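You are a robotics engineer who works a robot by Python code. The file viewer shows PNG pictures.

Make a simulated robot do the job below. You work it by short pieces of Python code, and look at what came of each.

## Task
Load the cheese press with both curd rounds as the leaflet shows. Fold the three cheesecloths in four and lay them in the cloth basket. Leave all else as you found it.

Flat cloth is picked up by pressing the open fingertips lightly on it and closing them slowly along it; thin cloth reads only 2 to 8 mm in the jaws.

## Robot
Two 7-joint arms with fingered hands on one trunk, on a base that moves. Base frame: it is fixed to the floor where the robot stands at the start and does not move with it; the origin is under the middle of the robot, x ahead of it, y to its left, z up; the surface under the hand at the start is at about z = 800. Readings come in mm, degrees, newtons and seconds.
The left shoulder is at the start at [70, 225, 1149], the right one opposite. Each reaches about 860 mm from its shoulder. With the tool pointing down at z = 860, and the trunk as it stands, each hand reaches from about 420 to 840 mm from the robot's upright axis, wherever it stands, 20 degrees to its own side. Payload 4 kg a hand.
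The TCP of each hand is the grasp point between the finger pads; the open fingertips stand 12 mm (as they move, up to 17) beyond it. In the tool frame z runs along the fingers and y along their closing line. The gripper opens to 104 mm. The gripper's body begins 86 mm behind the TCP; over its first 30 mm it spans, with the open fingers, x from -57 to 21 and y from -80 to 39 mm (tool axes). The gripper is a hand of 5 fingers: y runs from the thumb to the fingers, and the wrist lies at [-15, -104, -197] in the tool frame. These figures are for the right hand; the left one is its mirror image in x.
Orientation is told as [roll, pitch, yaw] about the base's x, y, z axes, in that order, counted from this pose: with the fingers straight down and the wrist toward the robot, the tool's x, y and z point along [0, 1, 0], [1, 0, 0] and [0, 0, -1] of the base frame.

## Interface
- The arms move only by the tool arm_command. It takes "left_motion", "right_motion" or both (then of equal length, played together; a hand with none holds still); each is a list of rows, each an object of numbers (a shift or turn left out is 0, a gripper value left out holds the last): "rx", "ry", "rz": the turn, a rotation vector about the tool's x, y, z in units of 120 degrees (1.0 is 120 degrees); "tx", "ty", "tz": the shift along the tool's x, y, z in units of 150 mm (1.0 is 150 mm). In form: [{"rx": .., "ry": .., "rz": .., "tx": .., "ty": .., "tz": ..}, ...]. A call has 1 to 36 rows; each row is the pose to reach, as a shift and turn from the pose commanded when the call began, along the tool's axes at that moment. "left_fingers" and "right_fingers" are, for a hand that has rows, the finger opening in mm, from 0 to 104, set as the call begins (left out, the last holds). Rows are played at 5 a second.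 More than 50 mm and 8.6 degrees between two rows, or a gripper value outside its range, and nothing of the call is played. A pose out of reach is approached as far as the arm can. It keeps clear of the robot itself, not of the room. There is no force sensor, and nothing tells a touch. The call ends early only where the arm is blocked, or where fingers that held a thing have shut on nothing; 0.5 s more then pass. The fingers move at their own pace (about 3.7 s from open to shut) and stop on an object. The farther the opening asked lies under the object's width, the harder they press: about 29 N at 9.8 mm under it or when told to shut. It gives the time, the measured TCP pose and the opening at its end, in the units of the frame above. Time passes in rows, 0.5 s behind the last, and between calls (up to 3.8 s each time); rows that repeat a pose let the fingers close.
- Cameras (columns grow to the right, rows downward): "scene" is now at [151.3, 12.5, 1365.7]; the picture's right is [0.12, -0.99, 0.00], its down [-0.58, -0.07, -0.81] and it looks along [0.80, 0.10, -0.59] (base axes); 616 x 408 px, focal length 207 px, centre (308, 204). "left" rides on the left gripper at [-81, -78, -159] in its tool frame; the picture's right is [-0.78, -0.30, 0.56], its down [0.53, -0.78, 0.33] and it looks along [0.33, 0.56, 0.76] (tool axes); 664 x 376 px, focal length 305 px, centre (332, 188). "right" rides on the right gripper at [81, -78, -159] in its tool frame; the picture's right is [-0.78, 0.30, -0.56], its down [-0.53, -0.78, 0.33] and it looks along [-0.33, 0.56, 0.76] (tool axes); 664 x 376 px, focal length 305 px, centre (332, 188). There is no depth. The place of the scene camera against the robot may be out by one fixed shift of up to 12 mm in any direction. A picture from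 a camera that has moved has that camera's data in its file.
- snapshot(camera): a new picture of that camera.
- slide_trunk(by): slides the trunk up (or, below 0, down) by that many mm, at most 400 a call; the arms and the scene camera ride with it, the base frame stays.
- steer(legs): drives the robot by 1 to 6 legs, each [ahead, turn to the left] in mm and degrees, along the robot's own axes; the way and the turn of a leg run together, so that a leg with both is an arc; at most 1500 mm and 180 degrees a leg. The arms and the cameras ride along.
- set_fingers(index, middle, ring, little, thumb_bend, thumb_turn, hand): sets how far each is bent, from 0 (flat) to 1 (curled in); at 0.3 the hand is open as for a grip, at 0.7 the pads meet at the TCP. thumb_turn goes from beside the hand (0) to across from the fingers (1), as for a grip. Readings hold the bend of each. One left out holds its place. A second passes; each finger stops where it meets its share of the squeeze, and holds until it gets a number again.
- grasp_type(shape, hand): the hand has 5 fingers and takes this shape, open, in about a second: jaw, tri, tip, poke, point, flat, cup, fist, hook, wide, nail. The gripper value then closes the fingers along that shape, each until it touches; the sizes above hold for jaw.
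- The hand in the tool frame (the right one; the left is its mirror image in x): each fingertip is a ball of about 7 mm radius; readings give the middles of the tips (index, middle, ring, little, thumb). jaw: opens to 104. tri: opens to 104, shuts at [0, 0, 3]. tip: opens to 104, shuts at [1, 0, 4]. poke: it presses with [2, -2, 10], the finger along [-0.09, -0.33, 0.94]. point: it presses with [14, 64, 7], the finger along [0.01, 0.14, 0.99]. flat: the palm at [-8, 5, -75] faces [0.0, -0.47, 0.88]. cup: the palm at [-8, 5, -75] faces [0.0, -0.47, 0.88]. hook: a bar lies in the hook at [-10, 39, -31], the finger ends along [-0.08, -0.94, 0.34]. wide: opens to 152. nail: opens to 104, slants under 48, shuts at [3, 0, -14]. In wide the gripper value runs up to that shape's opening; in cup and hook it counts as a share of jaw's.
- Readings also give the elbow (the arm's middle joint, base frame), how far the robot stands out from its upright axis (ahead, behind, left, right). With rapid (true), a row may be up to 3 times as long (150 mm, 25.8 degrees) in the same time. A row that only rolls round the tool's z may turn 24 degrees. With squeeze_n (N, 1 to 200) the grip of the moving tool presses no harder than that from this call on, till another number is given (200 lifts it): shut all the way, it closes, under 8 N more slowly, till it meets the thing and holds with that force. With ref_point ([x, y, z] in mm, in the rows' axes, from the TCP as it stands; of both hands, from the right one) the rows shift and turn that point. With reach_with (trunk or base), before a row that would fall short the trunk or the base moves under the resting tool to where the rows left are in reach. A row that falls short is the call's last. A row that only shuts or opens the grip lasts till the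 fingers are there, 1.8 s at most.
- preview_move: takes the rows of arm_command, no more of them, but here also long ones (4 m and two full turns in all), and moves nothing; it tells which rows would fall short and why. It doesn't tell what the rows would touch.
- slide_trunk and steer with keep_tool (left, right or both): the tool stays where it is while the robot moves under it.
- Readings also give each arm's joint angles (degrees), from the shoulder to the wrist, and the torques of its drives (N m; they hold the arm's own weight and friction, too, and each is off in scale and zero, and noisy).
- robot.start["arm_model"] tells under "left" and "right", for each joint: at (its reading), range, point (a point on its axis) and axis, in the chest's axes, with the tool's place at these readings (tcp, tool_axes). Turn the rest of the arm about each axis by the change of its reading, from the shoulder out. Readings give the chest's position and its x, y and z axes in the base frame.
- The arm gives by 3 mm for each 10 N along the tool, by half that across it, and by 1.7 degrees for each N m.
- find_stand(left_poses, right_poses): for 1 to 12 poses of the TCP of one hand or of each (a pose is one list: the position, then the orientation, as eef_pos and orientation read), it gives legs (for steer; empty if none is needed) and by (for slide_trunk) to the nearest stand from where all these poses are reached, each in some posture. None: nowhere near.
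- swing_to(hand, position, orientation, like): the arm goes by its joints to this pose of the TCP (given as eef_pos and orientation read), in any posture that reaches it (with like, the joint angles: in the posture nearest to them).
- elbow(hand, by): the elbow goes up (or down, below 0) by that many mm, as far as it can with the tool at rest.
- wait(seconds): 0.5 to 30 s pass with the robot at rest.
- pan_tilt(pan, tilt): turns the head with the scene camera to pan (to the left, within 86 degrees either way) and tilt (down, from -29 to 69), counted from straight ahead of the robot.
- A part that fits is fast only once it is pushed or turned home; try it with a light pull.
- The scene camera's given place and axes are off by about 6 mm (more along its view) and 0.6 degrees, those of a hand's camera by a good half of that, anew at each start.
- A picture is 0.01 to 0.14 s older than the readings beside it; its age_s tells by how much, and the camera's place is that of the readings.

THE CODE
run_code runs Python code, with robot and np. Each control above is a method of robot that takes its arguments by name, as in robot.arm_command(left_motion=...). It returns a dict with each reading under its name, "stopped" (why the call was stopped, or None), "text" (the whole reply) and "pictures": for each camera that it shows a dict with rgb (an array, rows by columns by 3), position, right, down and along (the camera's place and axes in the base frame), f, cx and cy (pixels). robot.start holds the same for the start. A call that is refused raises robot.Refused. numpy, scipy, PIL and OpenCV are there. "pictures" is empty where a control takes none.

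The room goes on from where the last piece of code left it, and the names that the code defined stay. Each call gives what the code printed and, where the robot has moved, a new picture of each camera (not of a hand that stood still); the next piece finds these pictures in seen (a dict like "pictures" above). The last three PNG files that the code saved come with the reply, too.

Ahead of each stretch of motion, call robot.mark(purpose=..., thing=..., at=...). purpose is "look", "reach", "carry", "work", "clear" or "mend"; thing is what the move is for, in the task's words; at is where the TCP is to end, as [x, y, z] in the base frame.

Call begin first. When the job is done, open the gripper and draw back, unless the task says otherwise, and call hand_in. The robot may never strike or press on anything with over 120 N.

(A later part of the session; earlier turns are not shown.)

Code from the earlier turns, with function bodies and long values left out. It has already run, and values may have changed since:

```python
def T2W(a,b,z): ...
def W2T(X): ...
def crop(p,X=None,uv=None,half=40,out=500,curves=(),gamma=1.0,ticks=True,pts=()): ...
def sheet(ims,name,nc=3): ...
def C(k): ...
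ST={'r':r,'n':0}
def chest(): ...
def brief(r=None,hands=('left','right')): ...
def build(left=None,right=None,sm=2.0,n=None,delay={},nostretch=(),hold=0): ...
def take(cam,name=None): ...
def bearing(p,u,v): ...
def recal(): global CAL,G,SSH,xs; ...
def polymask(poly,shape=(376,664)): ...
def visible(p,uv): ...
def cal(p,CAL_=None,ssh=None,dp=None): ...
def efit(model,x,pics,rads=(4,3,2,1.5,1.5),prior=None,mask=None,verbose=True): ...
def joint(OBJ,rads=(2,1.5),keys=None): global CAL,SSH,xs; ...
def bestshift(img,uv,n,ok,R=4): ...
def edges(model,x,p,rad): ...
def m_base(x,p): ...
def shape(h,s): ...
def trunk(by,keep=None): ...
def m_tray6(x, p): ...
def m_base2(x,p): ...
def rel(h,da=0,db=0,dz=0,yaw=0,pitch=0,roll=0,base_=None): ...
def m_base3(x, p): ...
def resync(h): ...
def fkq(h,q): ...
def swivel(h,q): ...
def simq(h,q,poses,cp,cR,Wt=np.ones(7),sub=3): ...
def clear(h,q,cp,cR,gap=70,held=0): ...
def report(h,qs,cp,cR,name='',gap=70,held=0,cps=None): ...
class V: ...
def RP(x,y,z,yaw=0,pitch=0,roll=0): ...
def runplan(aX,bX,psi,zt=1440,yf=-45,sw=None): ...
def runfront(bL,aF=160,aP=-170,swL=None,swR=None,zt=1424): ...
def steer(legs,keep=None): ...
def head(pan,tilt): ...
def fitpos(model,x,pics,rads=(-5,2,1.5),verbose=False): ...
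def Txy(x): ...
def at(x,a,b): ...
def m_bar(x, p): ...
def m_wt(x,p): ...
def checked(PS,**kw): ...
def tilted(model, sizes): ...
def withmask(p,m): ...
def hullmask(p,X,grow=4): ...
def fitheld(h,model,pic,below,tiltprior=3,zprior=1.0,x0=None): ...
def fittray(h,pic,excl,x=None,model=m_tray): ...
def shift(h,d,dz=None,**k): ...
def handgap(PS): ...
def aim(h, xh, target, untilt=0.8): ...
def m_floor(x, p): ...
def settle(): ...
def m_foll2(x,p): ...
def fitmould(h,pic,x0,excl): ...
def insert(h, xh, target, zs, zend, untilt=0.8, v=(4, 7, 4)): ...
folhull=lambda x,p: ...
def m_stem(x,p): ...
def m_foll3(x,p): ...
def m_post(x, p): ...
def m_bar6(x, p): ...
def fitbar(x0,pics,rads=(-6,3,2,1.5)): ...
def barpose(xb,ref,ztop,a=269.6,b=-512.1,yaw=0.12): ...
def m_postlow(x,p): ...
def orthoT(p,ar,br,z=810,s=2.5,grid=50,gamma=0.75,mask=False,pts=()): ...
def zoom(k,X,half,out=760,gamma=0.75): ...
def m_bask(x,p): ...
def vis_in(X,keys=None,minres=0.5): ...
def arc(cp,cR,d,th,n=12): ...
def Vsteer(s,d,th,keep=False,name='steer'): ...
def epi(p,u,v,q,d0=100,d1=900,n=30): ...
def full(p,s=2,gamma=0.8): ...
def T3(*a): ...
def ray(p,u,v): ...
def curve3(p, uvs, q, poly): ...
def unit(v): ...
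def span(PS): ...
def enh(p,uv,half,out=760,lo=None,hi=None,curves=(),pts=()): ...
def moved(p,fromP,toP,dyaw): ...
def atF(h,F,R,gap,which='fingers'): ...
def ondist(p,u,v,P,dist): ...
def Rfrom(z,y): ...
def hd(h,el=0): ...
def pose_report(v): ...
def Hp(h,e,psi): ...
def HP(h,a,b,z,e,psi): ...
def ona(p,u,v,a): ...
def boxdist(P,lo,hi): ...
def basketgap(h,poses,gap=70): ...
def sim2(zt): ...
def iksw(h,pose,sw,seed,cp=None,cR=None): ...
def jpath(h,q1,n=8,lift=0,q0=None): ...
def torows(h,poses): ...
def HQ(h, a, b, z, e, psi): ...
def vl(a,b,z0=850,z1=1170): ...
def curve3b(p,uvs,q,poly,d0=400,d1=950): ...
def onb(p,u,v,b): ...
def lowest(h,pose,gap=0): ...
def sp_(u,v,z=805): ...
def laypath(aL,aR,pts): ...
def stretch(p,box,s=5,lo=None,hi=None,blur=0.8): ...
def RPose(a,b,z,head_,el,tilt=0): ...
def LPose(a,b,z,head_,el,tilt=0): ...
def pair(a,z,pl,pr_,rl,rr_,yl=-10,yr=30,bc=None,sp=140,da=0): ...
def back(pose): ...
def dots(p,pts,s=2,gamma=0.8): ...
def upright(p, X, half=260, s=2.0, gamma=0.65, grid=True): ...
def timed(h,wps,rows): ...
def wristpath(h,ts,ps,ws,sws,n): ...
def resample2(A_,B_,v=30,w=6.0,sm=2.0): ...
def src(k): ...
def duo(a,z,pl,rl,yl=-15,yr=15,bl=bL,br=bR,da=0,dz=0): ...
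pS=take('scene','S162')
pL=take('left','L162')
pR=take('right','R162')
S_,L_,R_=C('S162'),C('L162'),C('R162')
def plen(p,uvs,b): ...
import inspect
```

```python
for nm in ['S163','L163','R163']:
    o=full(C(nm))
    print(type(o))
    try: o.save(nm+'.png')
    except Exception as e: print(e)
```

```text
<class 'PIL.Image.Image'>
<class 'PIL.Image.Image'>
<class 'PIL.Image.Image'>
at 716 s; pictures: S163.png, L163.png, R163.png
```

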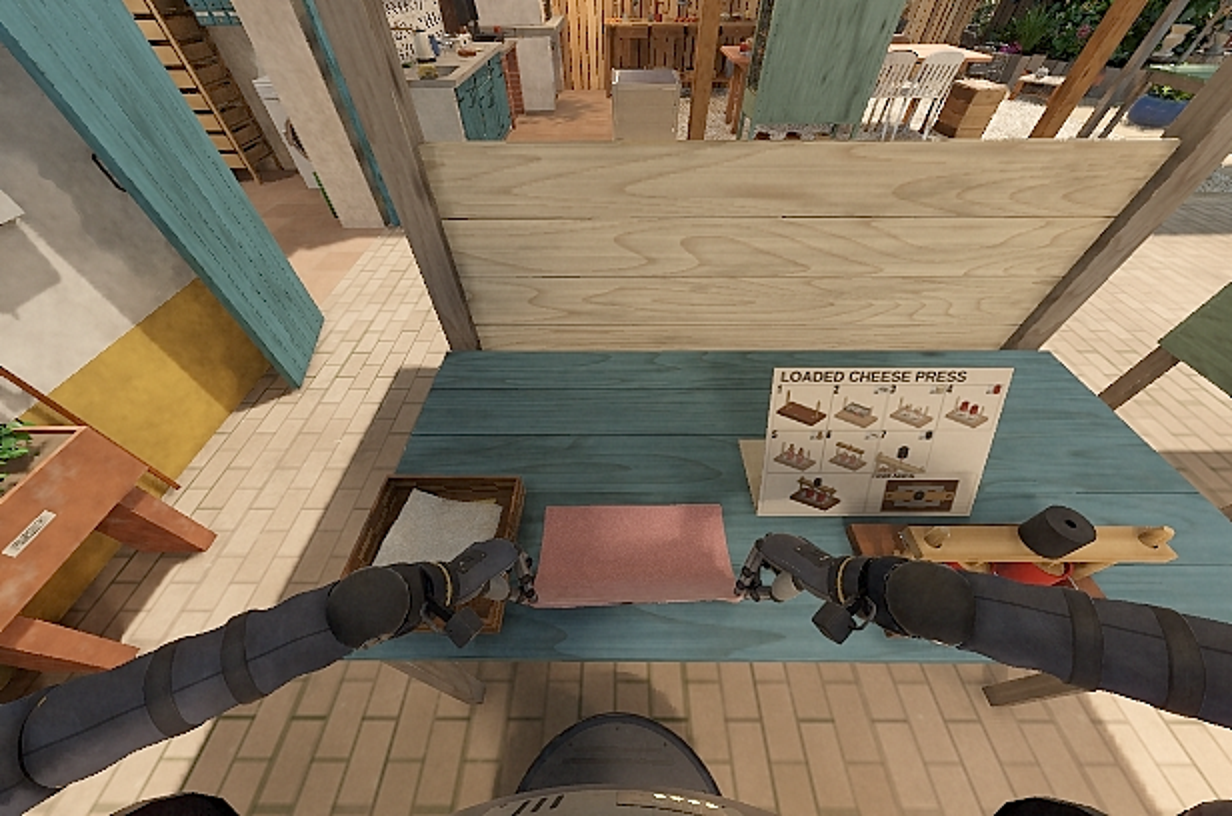

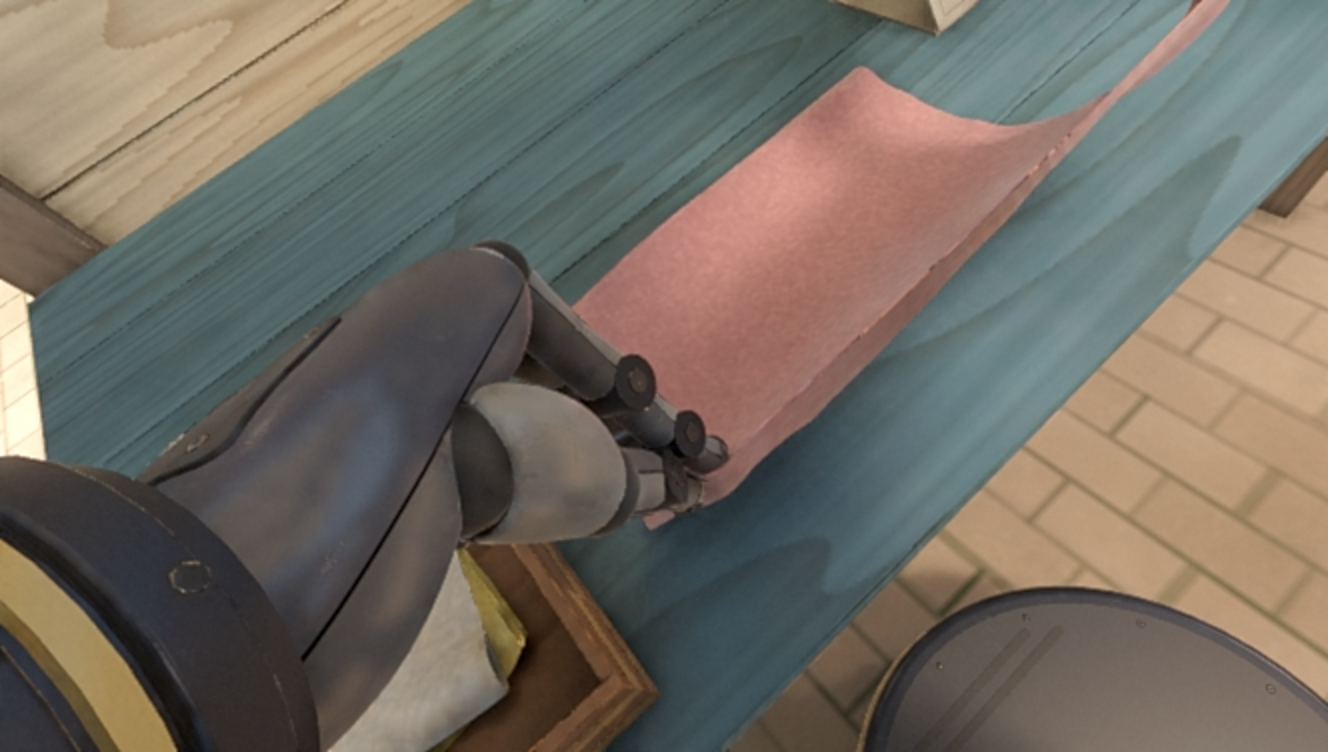

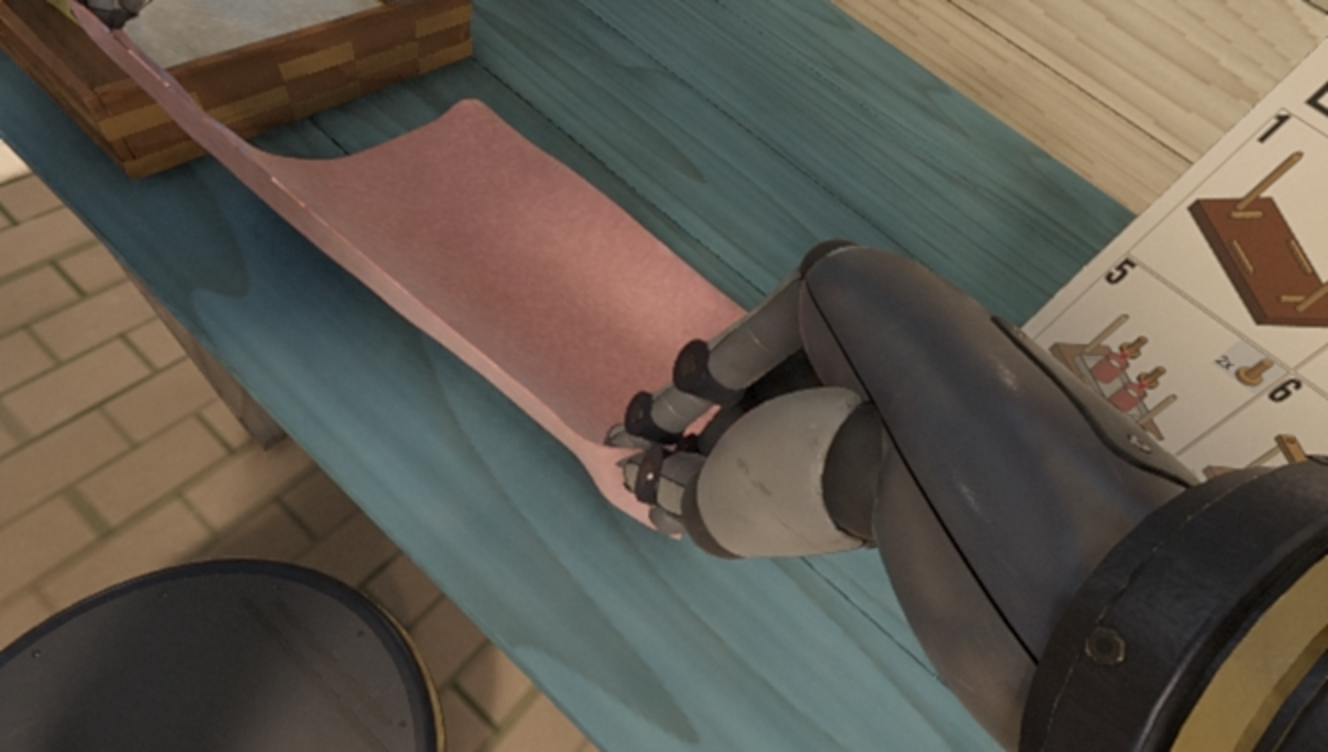

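```python
a_=crop(C('L163'),uv=(440,50),half=45,out=660)
b_=crop(C('R163'),uv=(225,65),half=45,out=660)
c_=crop(C('S163'),uv=(318,278),half=62,out=660)
sheet([a_,b_,c_]).save('s1.png') if hasattr(sheet([a_,b_,c_]),'save') else None
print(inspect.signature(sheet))
```

```text
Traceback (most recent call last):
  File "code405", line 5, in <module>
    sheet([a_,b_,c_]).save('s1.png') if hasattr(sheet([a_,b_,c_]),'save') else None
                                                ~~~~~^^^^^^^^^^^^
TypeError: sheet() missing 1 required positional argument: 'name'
at 716 s; pictures: none, as the robot has not moved
```

```python
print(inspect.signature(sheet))
sheet([a_,b_,c_],'s1.png')
```

```text
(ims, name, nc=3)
at 716 s; pictures: s1.png
```

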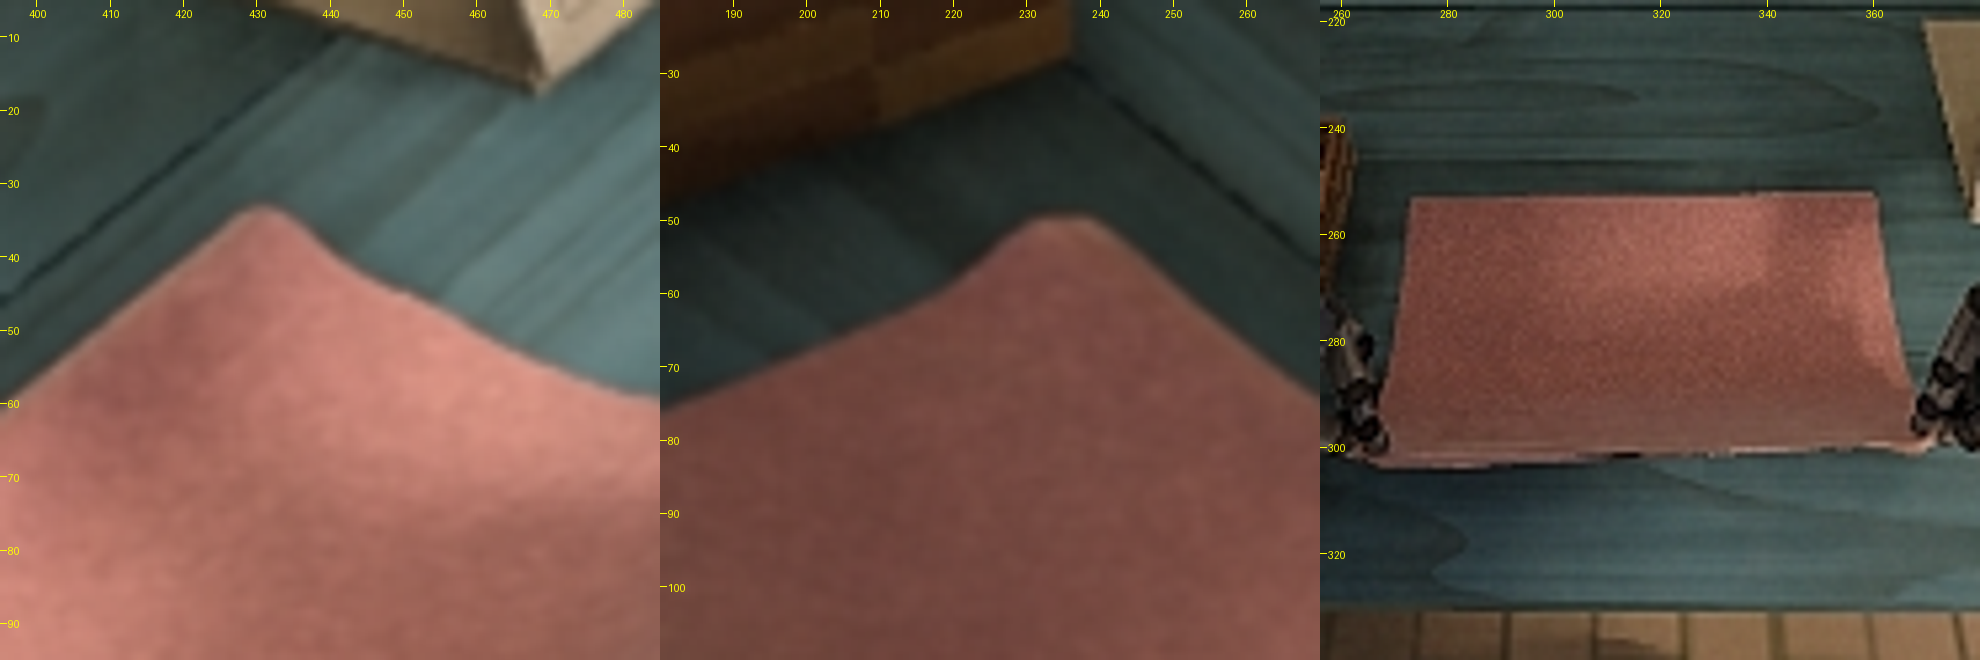

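```python
import linecache
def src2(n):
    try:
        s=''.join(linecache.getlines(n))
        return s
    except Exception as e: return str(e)
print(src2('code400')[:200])
x=src('code400'); print(type(x))
```

```text
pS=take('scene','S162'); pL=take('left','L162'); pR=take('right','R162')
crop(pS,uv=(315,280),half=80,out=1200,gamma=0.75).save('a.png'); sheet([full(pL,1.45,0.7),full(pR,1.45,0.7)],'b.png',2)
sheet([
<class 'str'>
at 716 s; pictures: none, as the robot has not moved
```

```python
cp,cR=chest()
for atop,ptop in [(430,-18),(450,-22),(470,-26)]:
    print('=== top',atop)
    up=[duo(300,1050,-10,22,-18,18,dz=19),duo(atop-25,1125,ptop+2,23,dz=19),duo(atop,1152,ptop,23,dz=19)]
    dn=[duo(atop-30,1132,ptop+2,23,dz=19),duo(atop-90,1108,-14,23,dz=19),duo(atop-160,1060,-9,22,-18,18,dz=19),duo(205,950,0,20,-22,22,dz=19)]
    PS=build(left=[w[0]+(24,6) for w in up+dn],right=[w[1]+(24,6) for w in up+dn],sm=1.5)
    print(len(PS['left']),span(PS),handgap(PS))
    for h,v in PS.items():
        qs=simq(h,ST['r'][h+'_joint angles'],v,cp,cR,sub=2); report(h,qs,cp,cR,h); print(np.round(qs[::4]).astype(int).tolist())
```

```text
=== top 430
28 [312. 312. 312. 312. 312. 312. 312. 312. 312. 312. 312. 312. 312. 312.
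 312. 312. 312. 312. 312. 312. 312. 312. 312. 312. 312. 312. 312. 312.] 248.11337809441778
left         arm leaf 582 post 687 | hand leaf 402 post 564 wall 471 | marg 10 J4 | L 289-380 | sw 64..76 end 76 [  9  59 -53 127  27 -41  50]
[[7, 60, -52, 129, 25, -41, 52], [16, 60, -48, 129, 34, -42, 51], [27, 57, -46, 124, 42, -44, 48], [39, 51, -45, 115, 49, -47, 43], [33, 55, -44, 123, 45, -47, 48], [21, 61, -45, 133, 37, -45, 54], [13, 61, -50, 131, 30, -43, 52]]
right        arm leaf 297 post 216 | hand leaf 142 post 206 wall 471 | marg 10 J4 | L 288-382 | sw 84..101 end 101 [ 34  74 -81 129  25 -28  64]
[[32, 75, -79, 131, 23, -28, 66], [42, 76, -75, 130, 36, -28, 61], [52, 73, -73, 124, 49, -29, 54], [61, 67, -71, 115, 60, -32, 46], [57, 72, -71, 123, 53, -32, 53], [48, 78, -73, 133, 41, -30, 61], [39, 77, -78, 132, 30, -29, 64]]
=== top 450
29 [312. 312. 312. 312. 312. 312. 312. 312. 312. 312. 312. 312. 312. 312.
 312. 312. 312. 312. 312. 312. 312. 312. 312. 312. 312. 312. 312. 312.
 312.] 248.11337809441778
left         arm leaf 576 post 687 | hand leaf 399 post 564 wall 456 | marg 13 J4 | L 304-392 | sw 63..76 end 76 [  9  59 -54 127  27 -41  51]
[[7, 60, -52, 129, 25, -41, 52], [16, 60, -48, 129, 34, -42, 51], [27, 56, -46, 124, 41, -43, 47], [37, 51, -45, 114, 47, -42, 42], [35, 53, -45, 118, 46, -44, 45], [26, 59, -46, 128, 41, -46, 51], [16, 60, -49, 130, 33, -43, 51], [9, 59, -54, 127, 27, -41, 51]]
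right        arm leaf 281 post 216 | hand leaf 133 post 206 wall 456 | marg 12 J4 | L 302-394 | sw 84..101 end 101 [ 34  74 -80 129  25 -28  64]
[[32, 75, -79, 131, 23, -28, 66], [42, 76, -75, 130, 36, -28, 61], [51, 73, -73, 124, 47, -28, 55], [59, 66, -71, 114, 55, -27, 48], [58, 69, -71, 118, 54, -29, 50], [51, 75, -73, 128, 47, -30, 57], [42, 76, -77, 131, 35, -29, 61], [34, 74, -80, 129, 25, -28, 64]]
=== top 470
31 [312. 312. 312. 312. 312. 312. 312. 312. 312. 312. 312. 312. 312. 312.
 312. 312. 312. 312. 312. 312. 312. 312. 312. 312. 312. 312. 312. 312.
 312. 312. 312.] 248.11337809441778
left         arm leaf 569 post 687 | hand leaf 396 post 564 wall 438 | marg 14 J4 | L 308-407 | sw 63..76 end 76 [ 10  59 -54 127  27 -41  51]
[[7, 60, -52, 129, 25, -41, 52], [16, 60, -48, 129, 33, -42, 51], [26, 57, -46, 124, 40, -42, 47], [34, 51, -45, 114, 44, -38, 42], [38, 50, -45, 111, 46, -38, 40], [32, 55, -46, 122, 45, -46, 47], [22, 59, -49, 128, 39, -44, 50], [12, 59, -53, 128, 30, -42, 51]]
right        arm leaf 265 post 216 | hand leaf 125 post 205 wall 438 | marg 13 J4 | L 302-409 | sw 84..101 end 101 [ 35  74 -81 129  25 -28  64]
[[32, 75, -79, 131, 23, -28, 66], [42, 76, -76, 130, 35, -28, 61], [50, 73, -73, 124, 45, -27, 56], [57, 66, -71, 113, 50, -23, 50], [60, 65, -71, 111, 53, -23, 48], [57, 71, -73, 122, 53, -31, 52], [48, 75, -77, 128, 43, -29, 57], [38, 75, -80, 129, 30, -28, 62]]
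at 716 s; pictures: none, as the robot has not moved
```

```python
up=[duo(290,1055,-10,22,-18,18,dz=19),duo(405,1138,-19,23,dz=19),duo(455,1160,-22,23,dz=19)]
PS=build(left=[w[0]+(24,6) for w in up],right=[w[1]+(24,6) for w in up],sm=1.5)
print(len(PS['left']),span(PS).max(),handgap(PS))
robot.mark(purpose='mend',thing='pink cheesecloth: its hem curled under; lift it until the hem hangs free',at=list(map(float,T2W(455,250,1160))))
r_=checked(PS); print(ST['r']['left_fingertips'],ST['r']['right_fingertips'])
```

```text
16 312.0 248.4237367308288
left(16)     arm leaf 577 post 690 | hand leaf 402 post 564 wall 442 | marg 13 J4 | L 303-401 | sw 62..76 end 62 [ 43  48 -45 110  51 -43  38]
right(16)    arm leaf 283 post 223 | hand leaf 144 post 210 wall 442 | marg 12 J4 | L 299-404 | sw 83..101 end 83 [ 64  63 -70 109  62 -28  41]
t 719.4 chest [-161.4, 86.1, 1371.8] hd 12.90
left T [ 455.1  249.5 1159.7] oriT [-23.1 -22.1 -15. ] err [ 0.1 -0.5 -0.3] gap 0.0 q [ 43  48 -45 110  51 -43  38] elbT [  97  583 1213]
right T [ 455.4  -61.5 1179.3] oriT [ 22.9 -21.8  15.1] err [ 0.4 -0.5  0.3] gap 0.0 q [ 66  64 -73 109  63 -28  42] elbT [  85 -391 1312]
[[-10.8, -0.6, 2.8], [8.4, 4.6, 4.5], [26.7, -4.0, -65.5], [36.7, -4.9, -69.8], [2.1, -3.9, 4.2]] [[9.5, 4.4, 5.7], [-9.9, -11.2, -1.3], [-25.0, -4.7, -66.6], [-36.7, -4.4, -70.3], [0.8, -0.4, 2.3]]
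at 719 s; pictures: scene, right, left
```

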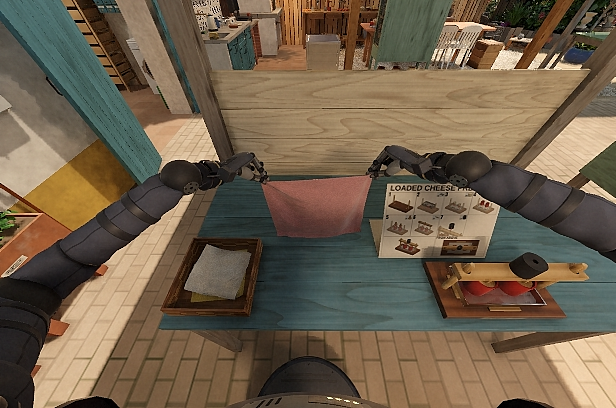

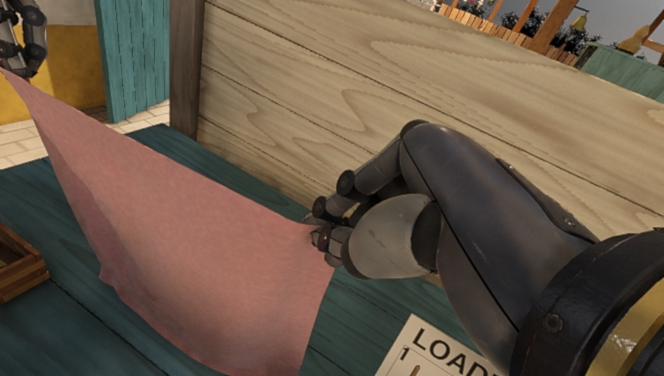

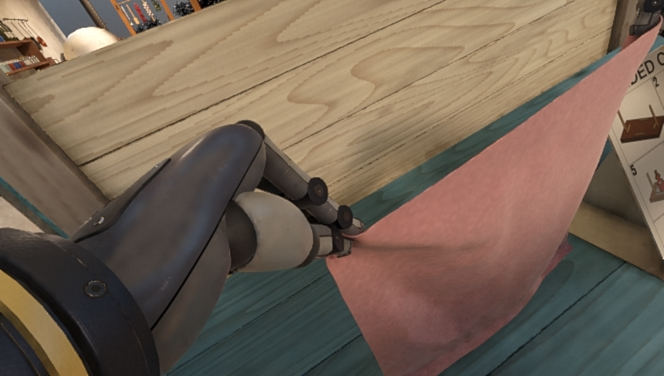

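```python
pS=take('scene','S164'); pL=take('left','L164'); pR=take('right','R164')
crop(pS,uv=(318,205),half=65,out=1000,gamma=0.75).save('a.png'); full(pL,2,0.7).save('l.png'); full(pR,2,0.7).save('r.png')
```

```text
at 723 s; pictures: a.png, l.png, r.png
```

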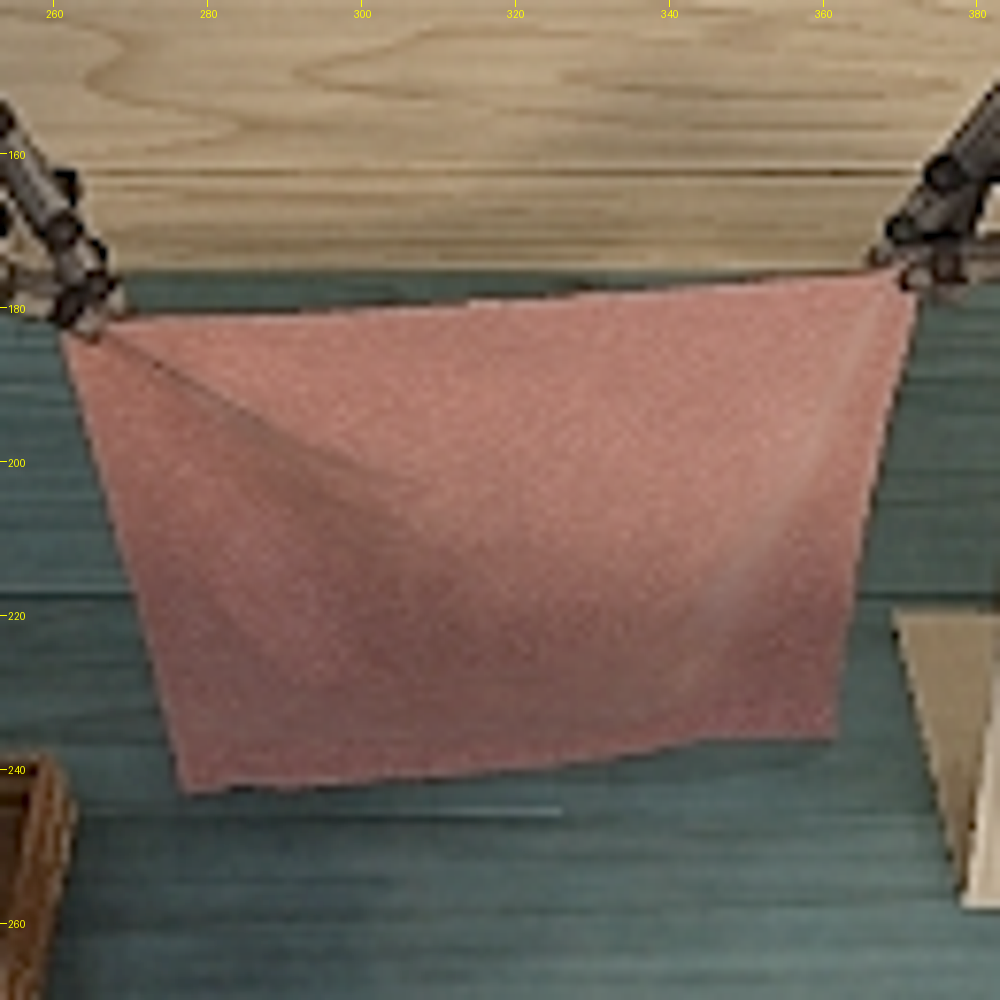

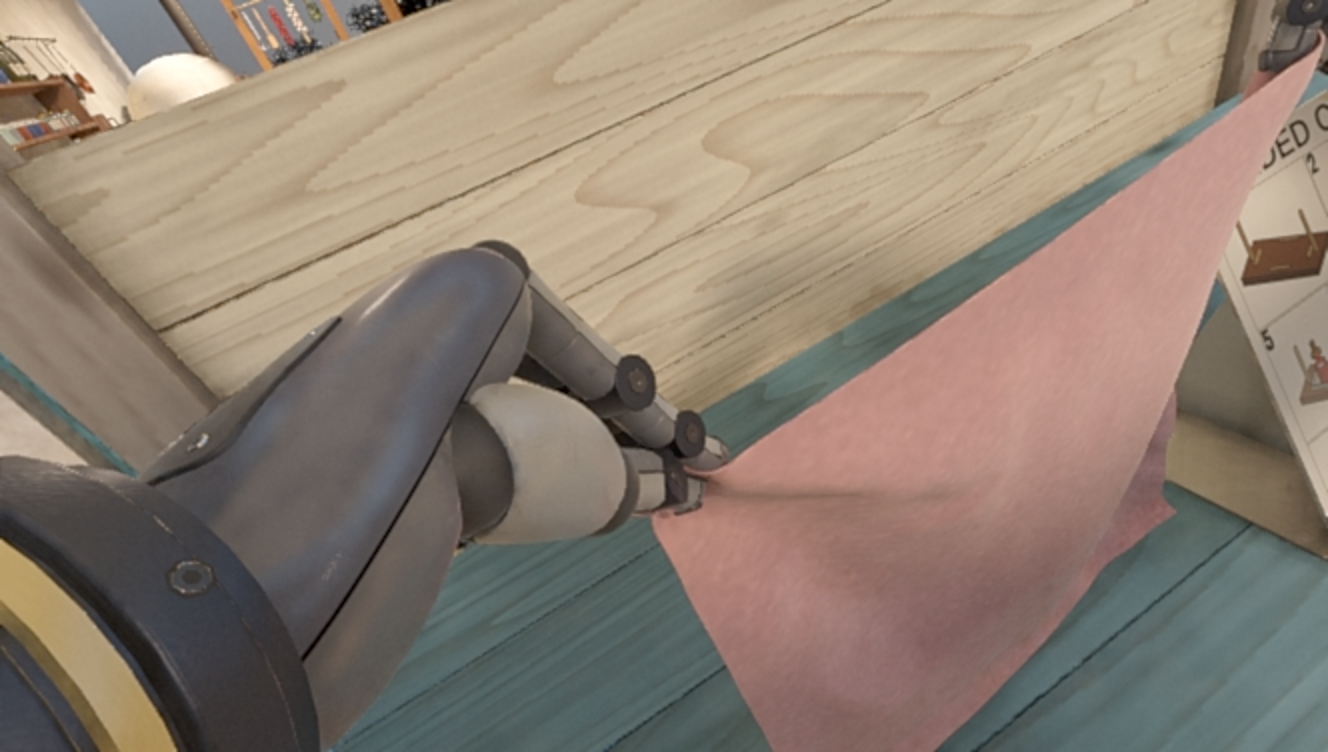

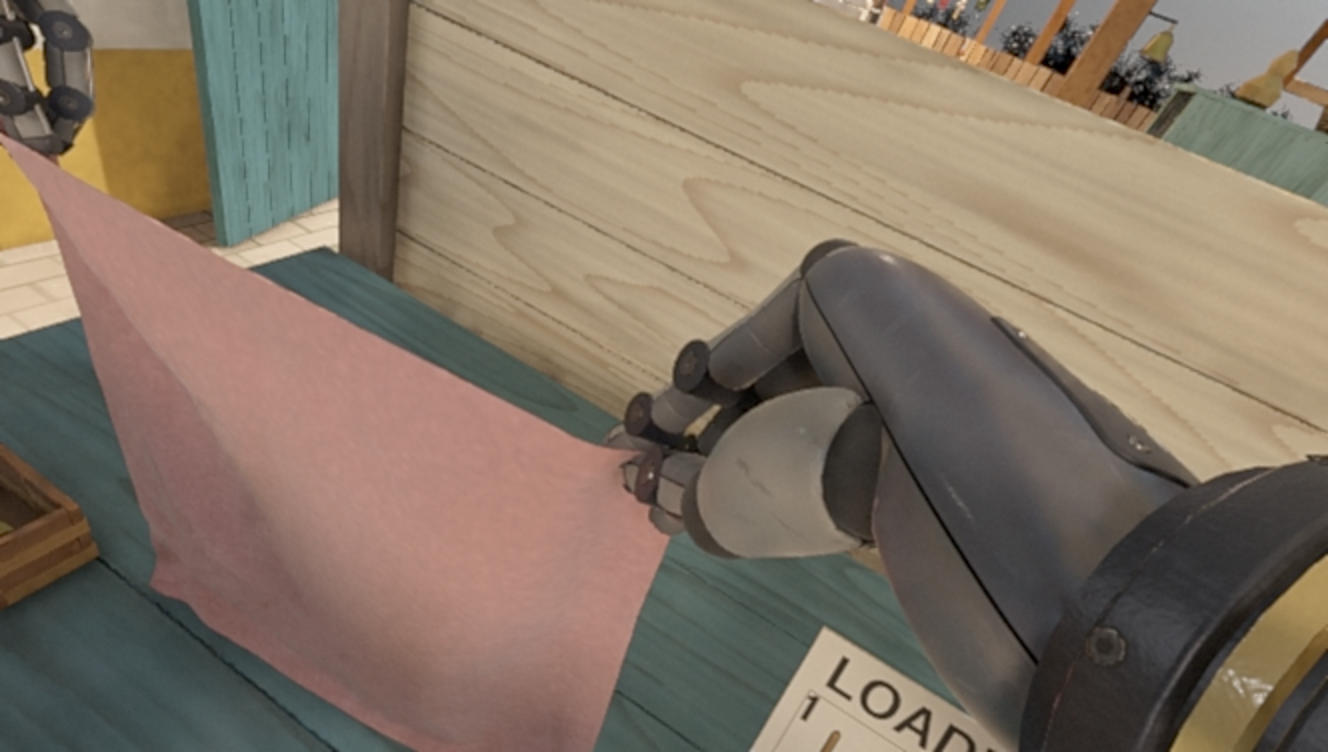

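```python
print('hem L',T3((pS,276.7,243.2),(pR,76,292.5)))
print('hem R',T3((pS,361.7,236),(pL,587,256.5)))
print('hem R2',T3((pS,343,236),(pL,547,285)))
sheet([crop(pR,uv=(110,300),half=55,out=900,gamma=0.7),crop(pL,uv=(550,270),half=60,out=900,gamma=0.7)],'a.png',2)
# where does the scene hem meet epipolar lines of hand-cam hem points
hemS=[(276.7,243.2),(285,242.7),(300,242),(315,240.5),(325,239.3),(335,237.5),(343,236),(352,236),(361.7,236)]
for (p,uvs) in [(pR,[(93,300),(105,313),(130,329),(160,349),(200,372)]),(pL,[(570,270),(547,285),(530,311),(500,345),(470,374)])]:
    for uv in uvs:
        best=None
        for i in range(len(hemS)-1):
            for t in np.linspace(0,1,20):
                s_=np.array(hemS[i])*(1-t)+np.array(hemS[i+1])*t
                o=T3((pS,*s_),(p,*uv))
                if best is None or np.sum(np.abs(o[1]))<best[0]: best=(np.sum(np.abs(o[1])),o[0])
        print(uv,np.round(best[1]),round(float(best[0]),1))
```

```text
hem L (array([450.91, 254.29, 816.28]), np.float64(0.1))
hem R (array([472.81, -97.6 , 839.19]), np.float64(0.2))
hem R2 (array([479.45, -22.48, 828.29]), np.float64(0.1))
(93, 300) [462. 237. 801.] 0.1
(105, 313) [452. 193. 821.] 0.2
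(130, 329) [458. 151. 815.] 0.1
(160, 349) [459.  93. 825.] 0.2
(200, 372) [463.  24. 839.] 0.0
(570, 270) [474. -62. 836.] 0.1
(547, 285) [479. -22. 828.] 0.1
(530, 311) [466.  32. 832.] 0.2
(500, 345) [458.  98. 826.] 0.1
(470, 374) [457. 154. 817.] 0.3
at 723 s; pictures: a.png
```

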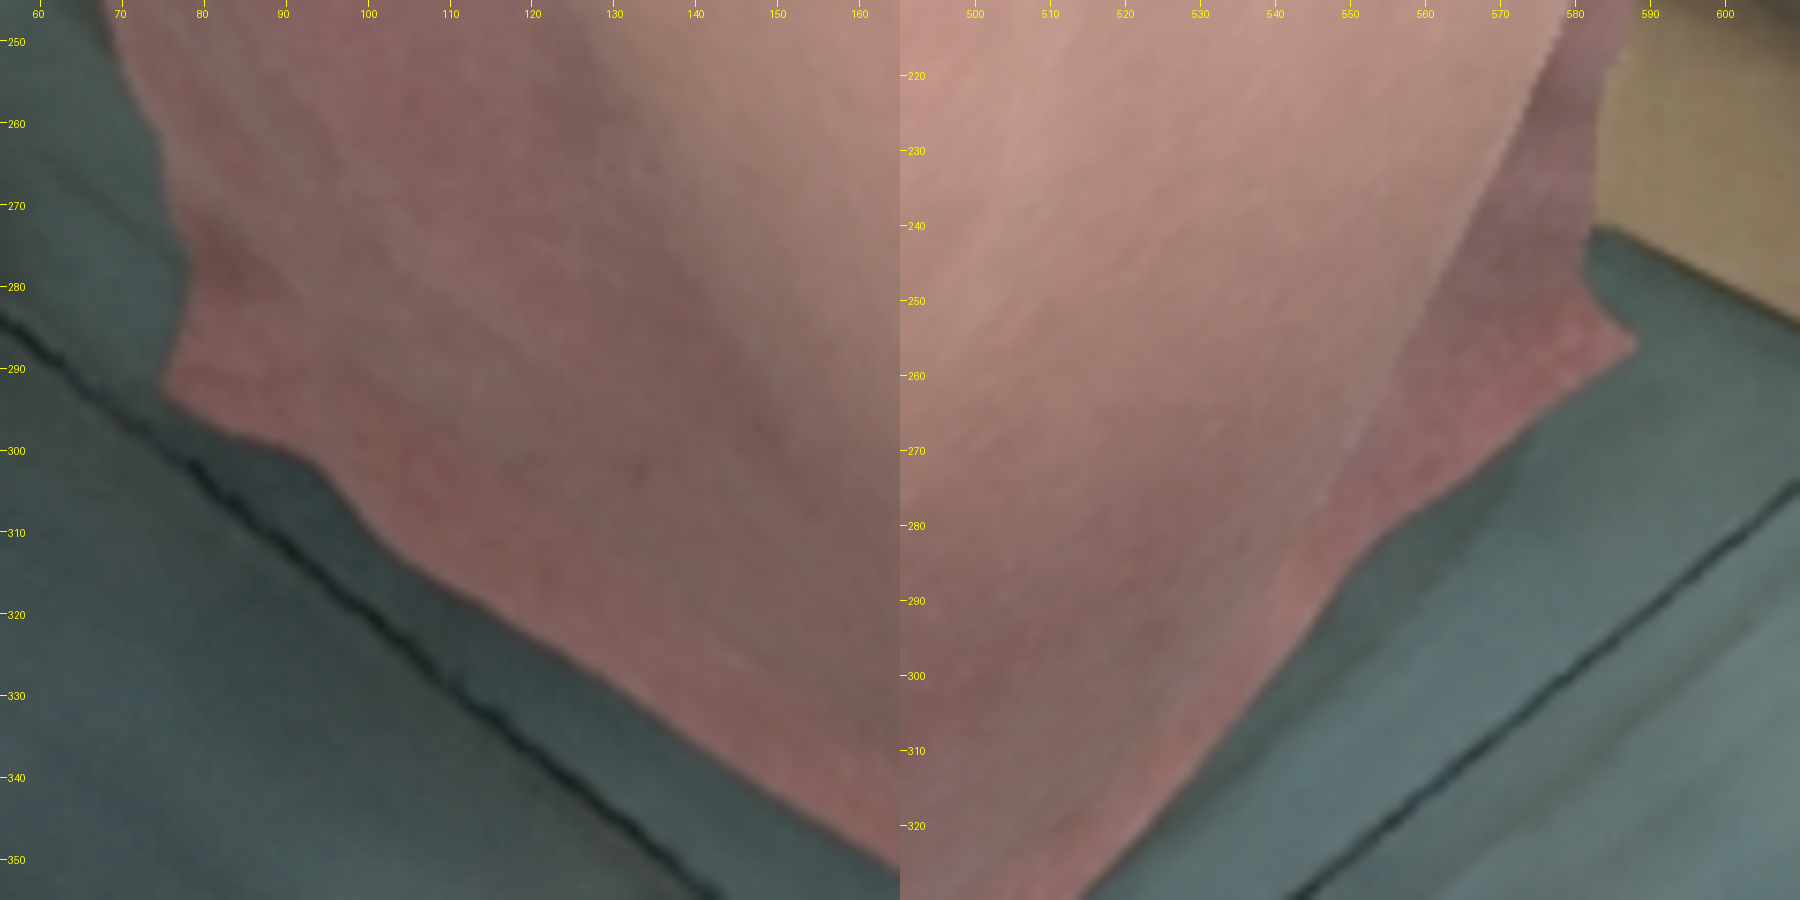

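```python
dn=[duo(446,1149,-22,23,dz=-1),duo(405,1139,-19,23,dz=-2),duo(350,1121,-15,23,dz=-2),duo(290,1082,-10,22,-17,17,dz=-2),duo(238,1026,-5,21,-20,20,dz=-2),duo(207,965,0,20,-22,22,dz=-2)]
PS=build(left=[w[0]+(18,6) for w in dn],right=[w[1]+(18,6) for w in dn],sm=1.3)
print(len(PS['left']),span(PS).max(),handgap(PS))
print([(tuple(W2T(a_[0])[[0,2]].round().astype(int).tolist()),tuple(W2T(b_[0])[[0,2]].round().astype(int).tolist())) for a_,b_ in zip(PS['left'],PS['right'])])
cp,cR=chest()
for h,v in PS.items():
    qs=simq(h,ST['r'][h+'_joint angles'],v,cp,cR,sub=2); report(h,qs,cp,cR,h)
```

```text
21 311.0 247.43666504198848
[((451, 1155), (453, 1172)), ((438, 1147), (448, 1156)), ((421, 1143), (437, 1146)), ((405, 1139), (420, 1141)), ((389, 1134), (403, 1136)), ((373, 1129), (386, 1131)), ((357, 1123), (369, 1125)), ((342, 1116), (353, 1119)), ((328, 1107), (337, 1111)), ((314, 1098), (322, 1101)), ((300, 1089), (307, 1091)), ((287, 1078), (293, 1081)), ((275, 1066), (280, 1069)), ((264, 1054), (268, 1056)), ((253, 1042), (256, 1043)), ((241, 1029), (244, 1030)), ((232, 1015), (234, 1016)), ((225, 1000), (226, 1000)), ((217, 985), (218, 984)), ((210, 971), (210, 969)), ((207, 965), (207, 963))]
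left         arm leaf 577 post 690 | hand leaf 401 post 564 wall 446 | marg 9 J4 | L 286-398 | sw 63..76 end 76 [ 11  60 -53 130  29 -43  51]
right        arm leaf 272 post 212 | hand leaf 127 post 203 wall 444 | marg 11 J4 | L 295-403 | sw 84..101 end 101 [ 35  74 -82 128  25 -28  64]
at 723 s; pictures: none, as the robot has not moved
```

```python
from scipy.interpolate import PchipInterpolator
def duopath(keys,step=18,ease=True):
    K=np.array(keys,float)  # a,z,pitch,roll,yl,yr,dz,bl,br,da
    zz=K[:,1]+K[:,6]
    d=np.maximum(np.hypot(np.diff(K[:,0]),np.diff(K[:,1])),np.hypot(np.diff(K[:,0]),np.diff(zz)))
    s=np.r_[0,np.cumsum(d)]; f=PchipInterpolator(s,K,axis=0)
    n=int(np.ceil(s[-1]/step))+1
    w=np.ones(n); w[0]=0.5; w[-1]=0.4
    t=np.cumsum(w)/w.sum()*s[-1]
    rows=[duo(k[0],k[1],k[2],k[3],k[4],k[5],bl=k[7],br=k[8],da=k[9],dz=k[6]) for k in f(t)]
    return {'left':[x[0] for x in rows],'right':[x[1] for x in rows]}
keys=[(455,1160,-22,23,-15,15,19,250,-61,0),(444,1149,-22,23,-15,15,0,250,-61,0),(405,1139,-19,23,-15,15,-2,250,-61,0),(350,1121,-15,23,-15,15,-2,250,-61,0),(290,1082,-10,22,-17,17,-2,250,-61,0),(238,1026,-5,21,-20,20,-2,250,-61,0),(210,965,0,20,-22,22,-2,250,-61,0)]
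PS=duopath(keys,18)
print(len(PS['left']),span(PS).max(),handgap(PS))
print([(tuple(W2T(a_[0])[[0,2]].round().astype(int).tolist()),tuple(W2T(b_[0])[[0,2]].round().astype(int).tolist())) for a_,b_ in zip(PS['left'],PS['right'])])
robot.mark(purpose='work',thing='pink cheesecloth: lay its lower half on the table, hem trailing, for the first fold',at=list(map(float,T2W(210,250,965))))
r_=checked(PS); print(ST['r']['left_fingertips'],ST['r']['right_fingertips'])
```

```text
21 311.0 247.43666504198842
[((454, 1157), (454, 1169)), ((447, 1151), (447, 1152)), ((436, 1146), (436, 1145)), ((418, 1142), (418, 1140)), ((400, 1138), (400, 1136)), ((383, 1133), (383, 1131)), ((366, 1127), (366, 1125)), ((350, 1121), (350, 1119)), ((335, 1113), (335, 1111)), ((320, 1104), (320, 1102)), ((305, 1094), (305, 1092)), ((292, 1083), (292, 1081)), ((279, 1072), (279, 1070)), ((266, 1060), (266, 1058)), ((254, 1047), (254, 1045)), ((243, 1034), (243, 1032)), ((234, 1019), (234, 1017)), ((226, 1004), (226, 1002)), ((218, 988), (218, 986)), ((212, 972), (212, 970)), ((210, 965), (210, 963))]
left(21)     arm leaf 576 post 689 | hand leaf 400 post 564 wall 443 | marg 9 J4 | L 283-401 | sw 63..76 end 76 [ 11  60 -53 129  29 -43  51]
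right(21)    arm leaf 271 post 210 | hand leaf 127 post 201 wall 443 | marg 11 J4 | L 293-404 | sw 84..101 end 101 [ 35  73 -82 128  26 -28  64]
t 727.5 chest [-161.6, 86.1, 1372.3] hd 12.90
left T [210.1 249.9 964.1] oriT [-19.9   0.2 -21.8] err [ 0.1 -0.1 -0.9] gap 0.0 q [ 11  59 -53 129  29 -44  50] elbT [ -24  621 1196]
right T [210.  -61.  963.1] oriT [20.1 -0.2 22.1] err [0.  0.  0.1] gap 0.0 q [ 35  73 -82 127  26 -28  64] elbT [   1 -416 1281]
[[-10.8, -0.6, 2.8], [8.4, 4.6, 4.5], [26.7, -4.0, -65.5], [36.7, -4.9, -69.8], [2.1, -3.9, 4.2]] [[9.8, 5.9, 5.3], [-10.2, -8.8, -0.9], [-25.0, -4.7, -66.6], [-36.7, -4.4, -70.3], [1.1, 0.1, 0.1]]
at 728 s; pictures: scene, right, left
```

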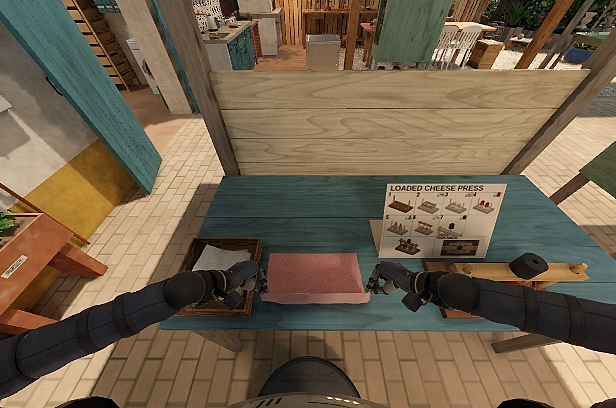

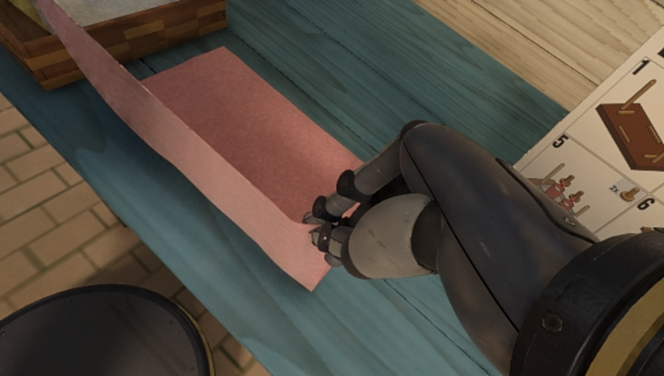

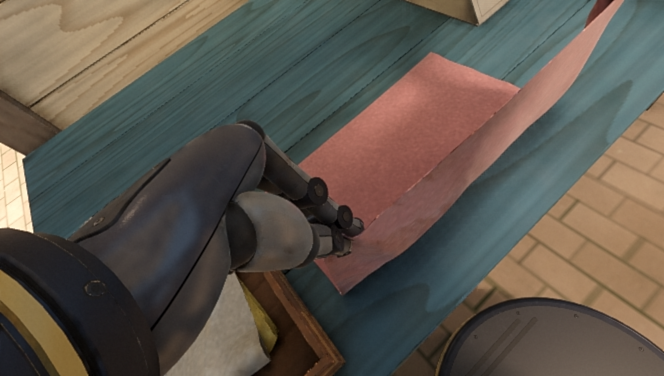

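```python
pS=take('scene','S165'); pL=take('left','L165'); pR=take('right','R165')
sheet([orthoT(p,(150,470),(-130,320),z=803,s=2.1) for p in (pS,pL,pR)],'c.png',2)
full(pL,2,0.7).save('l.png'); full(pR,2,0.7).save('r.png')
```

```text
at 728 s; pictures: c.png, l.png, r.png
```

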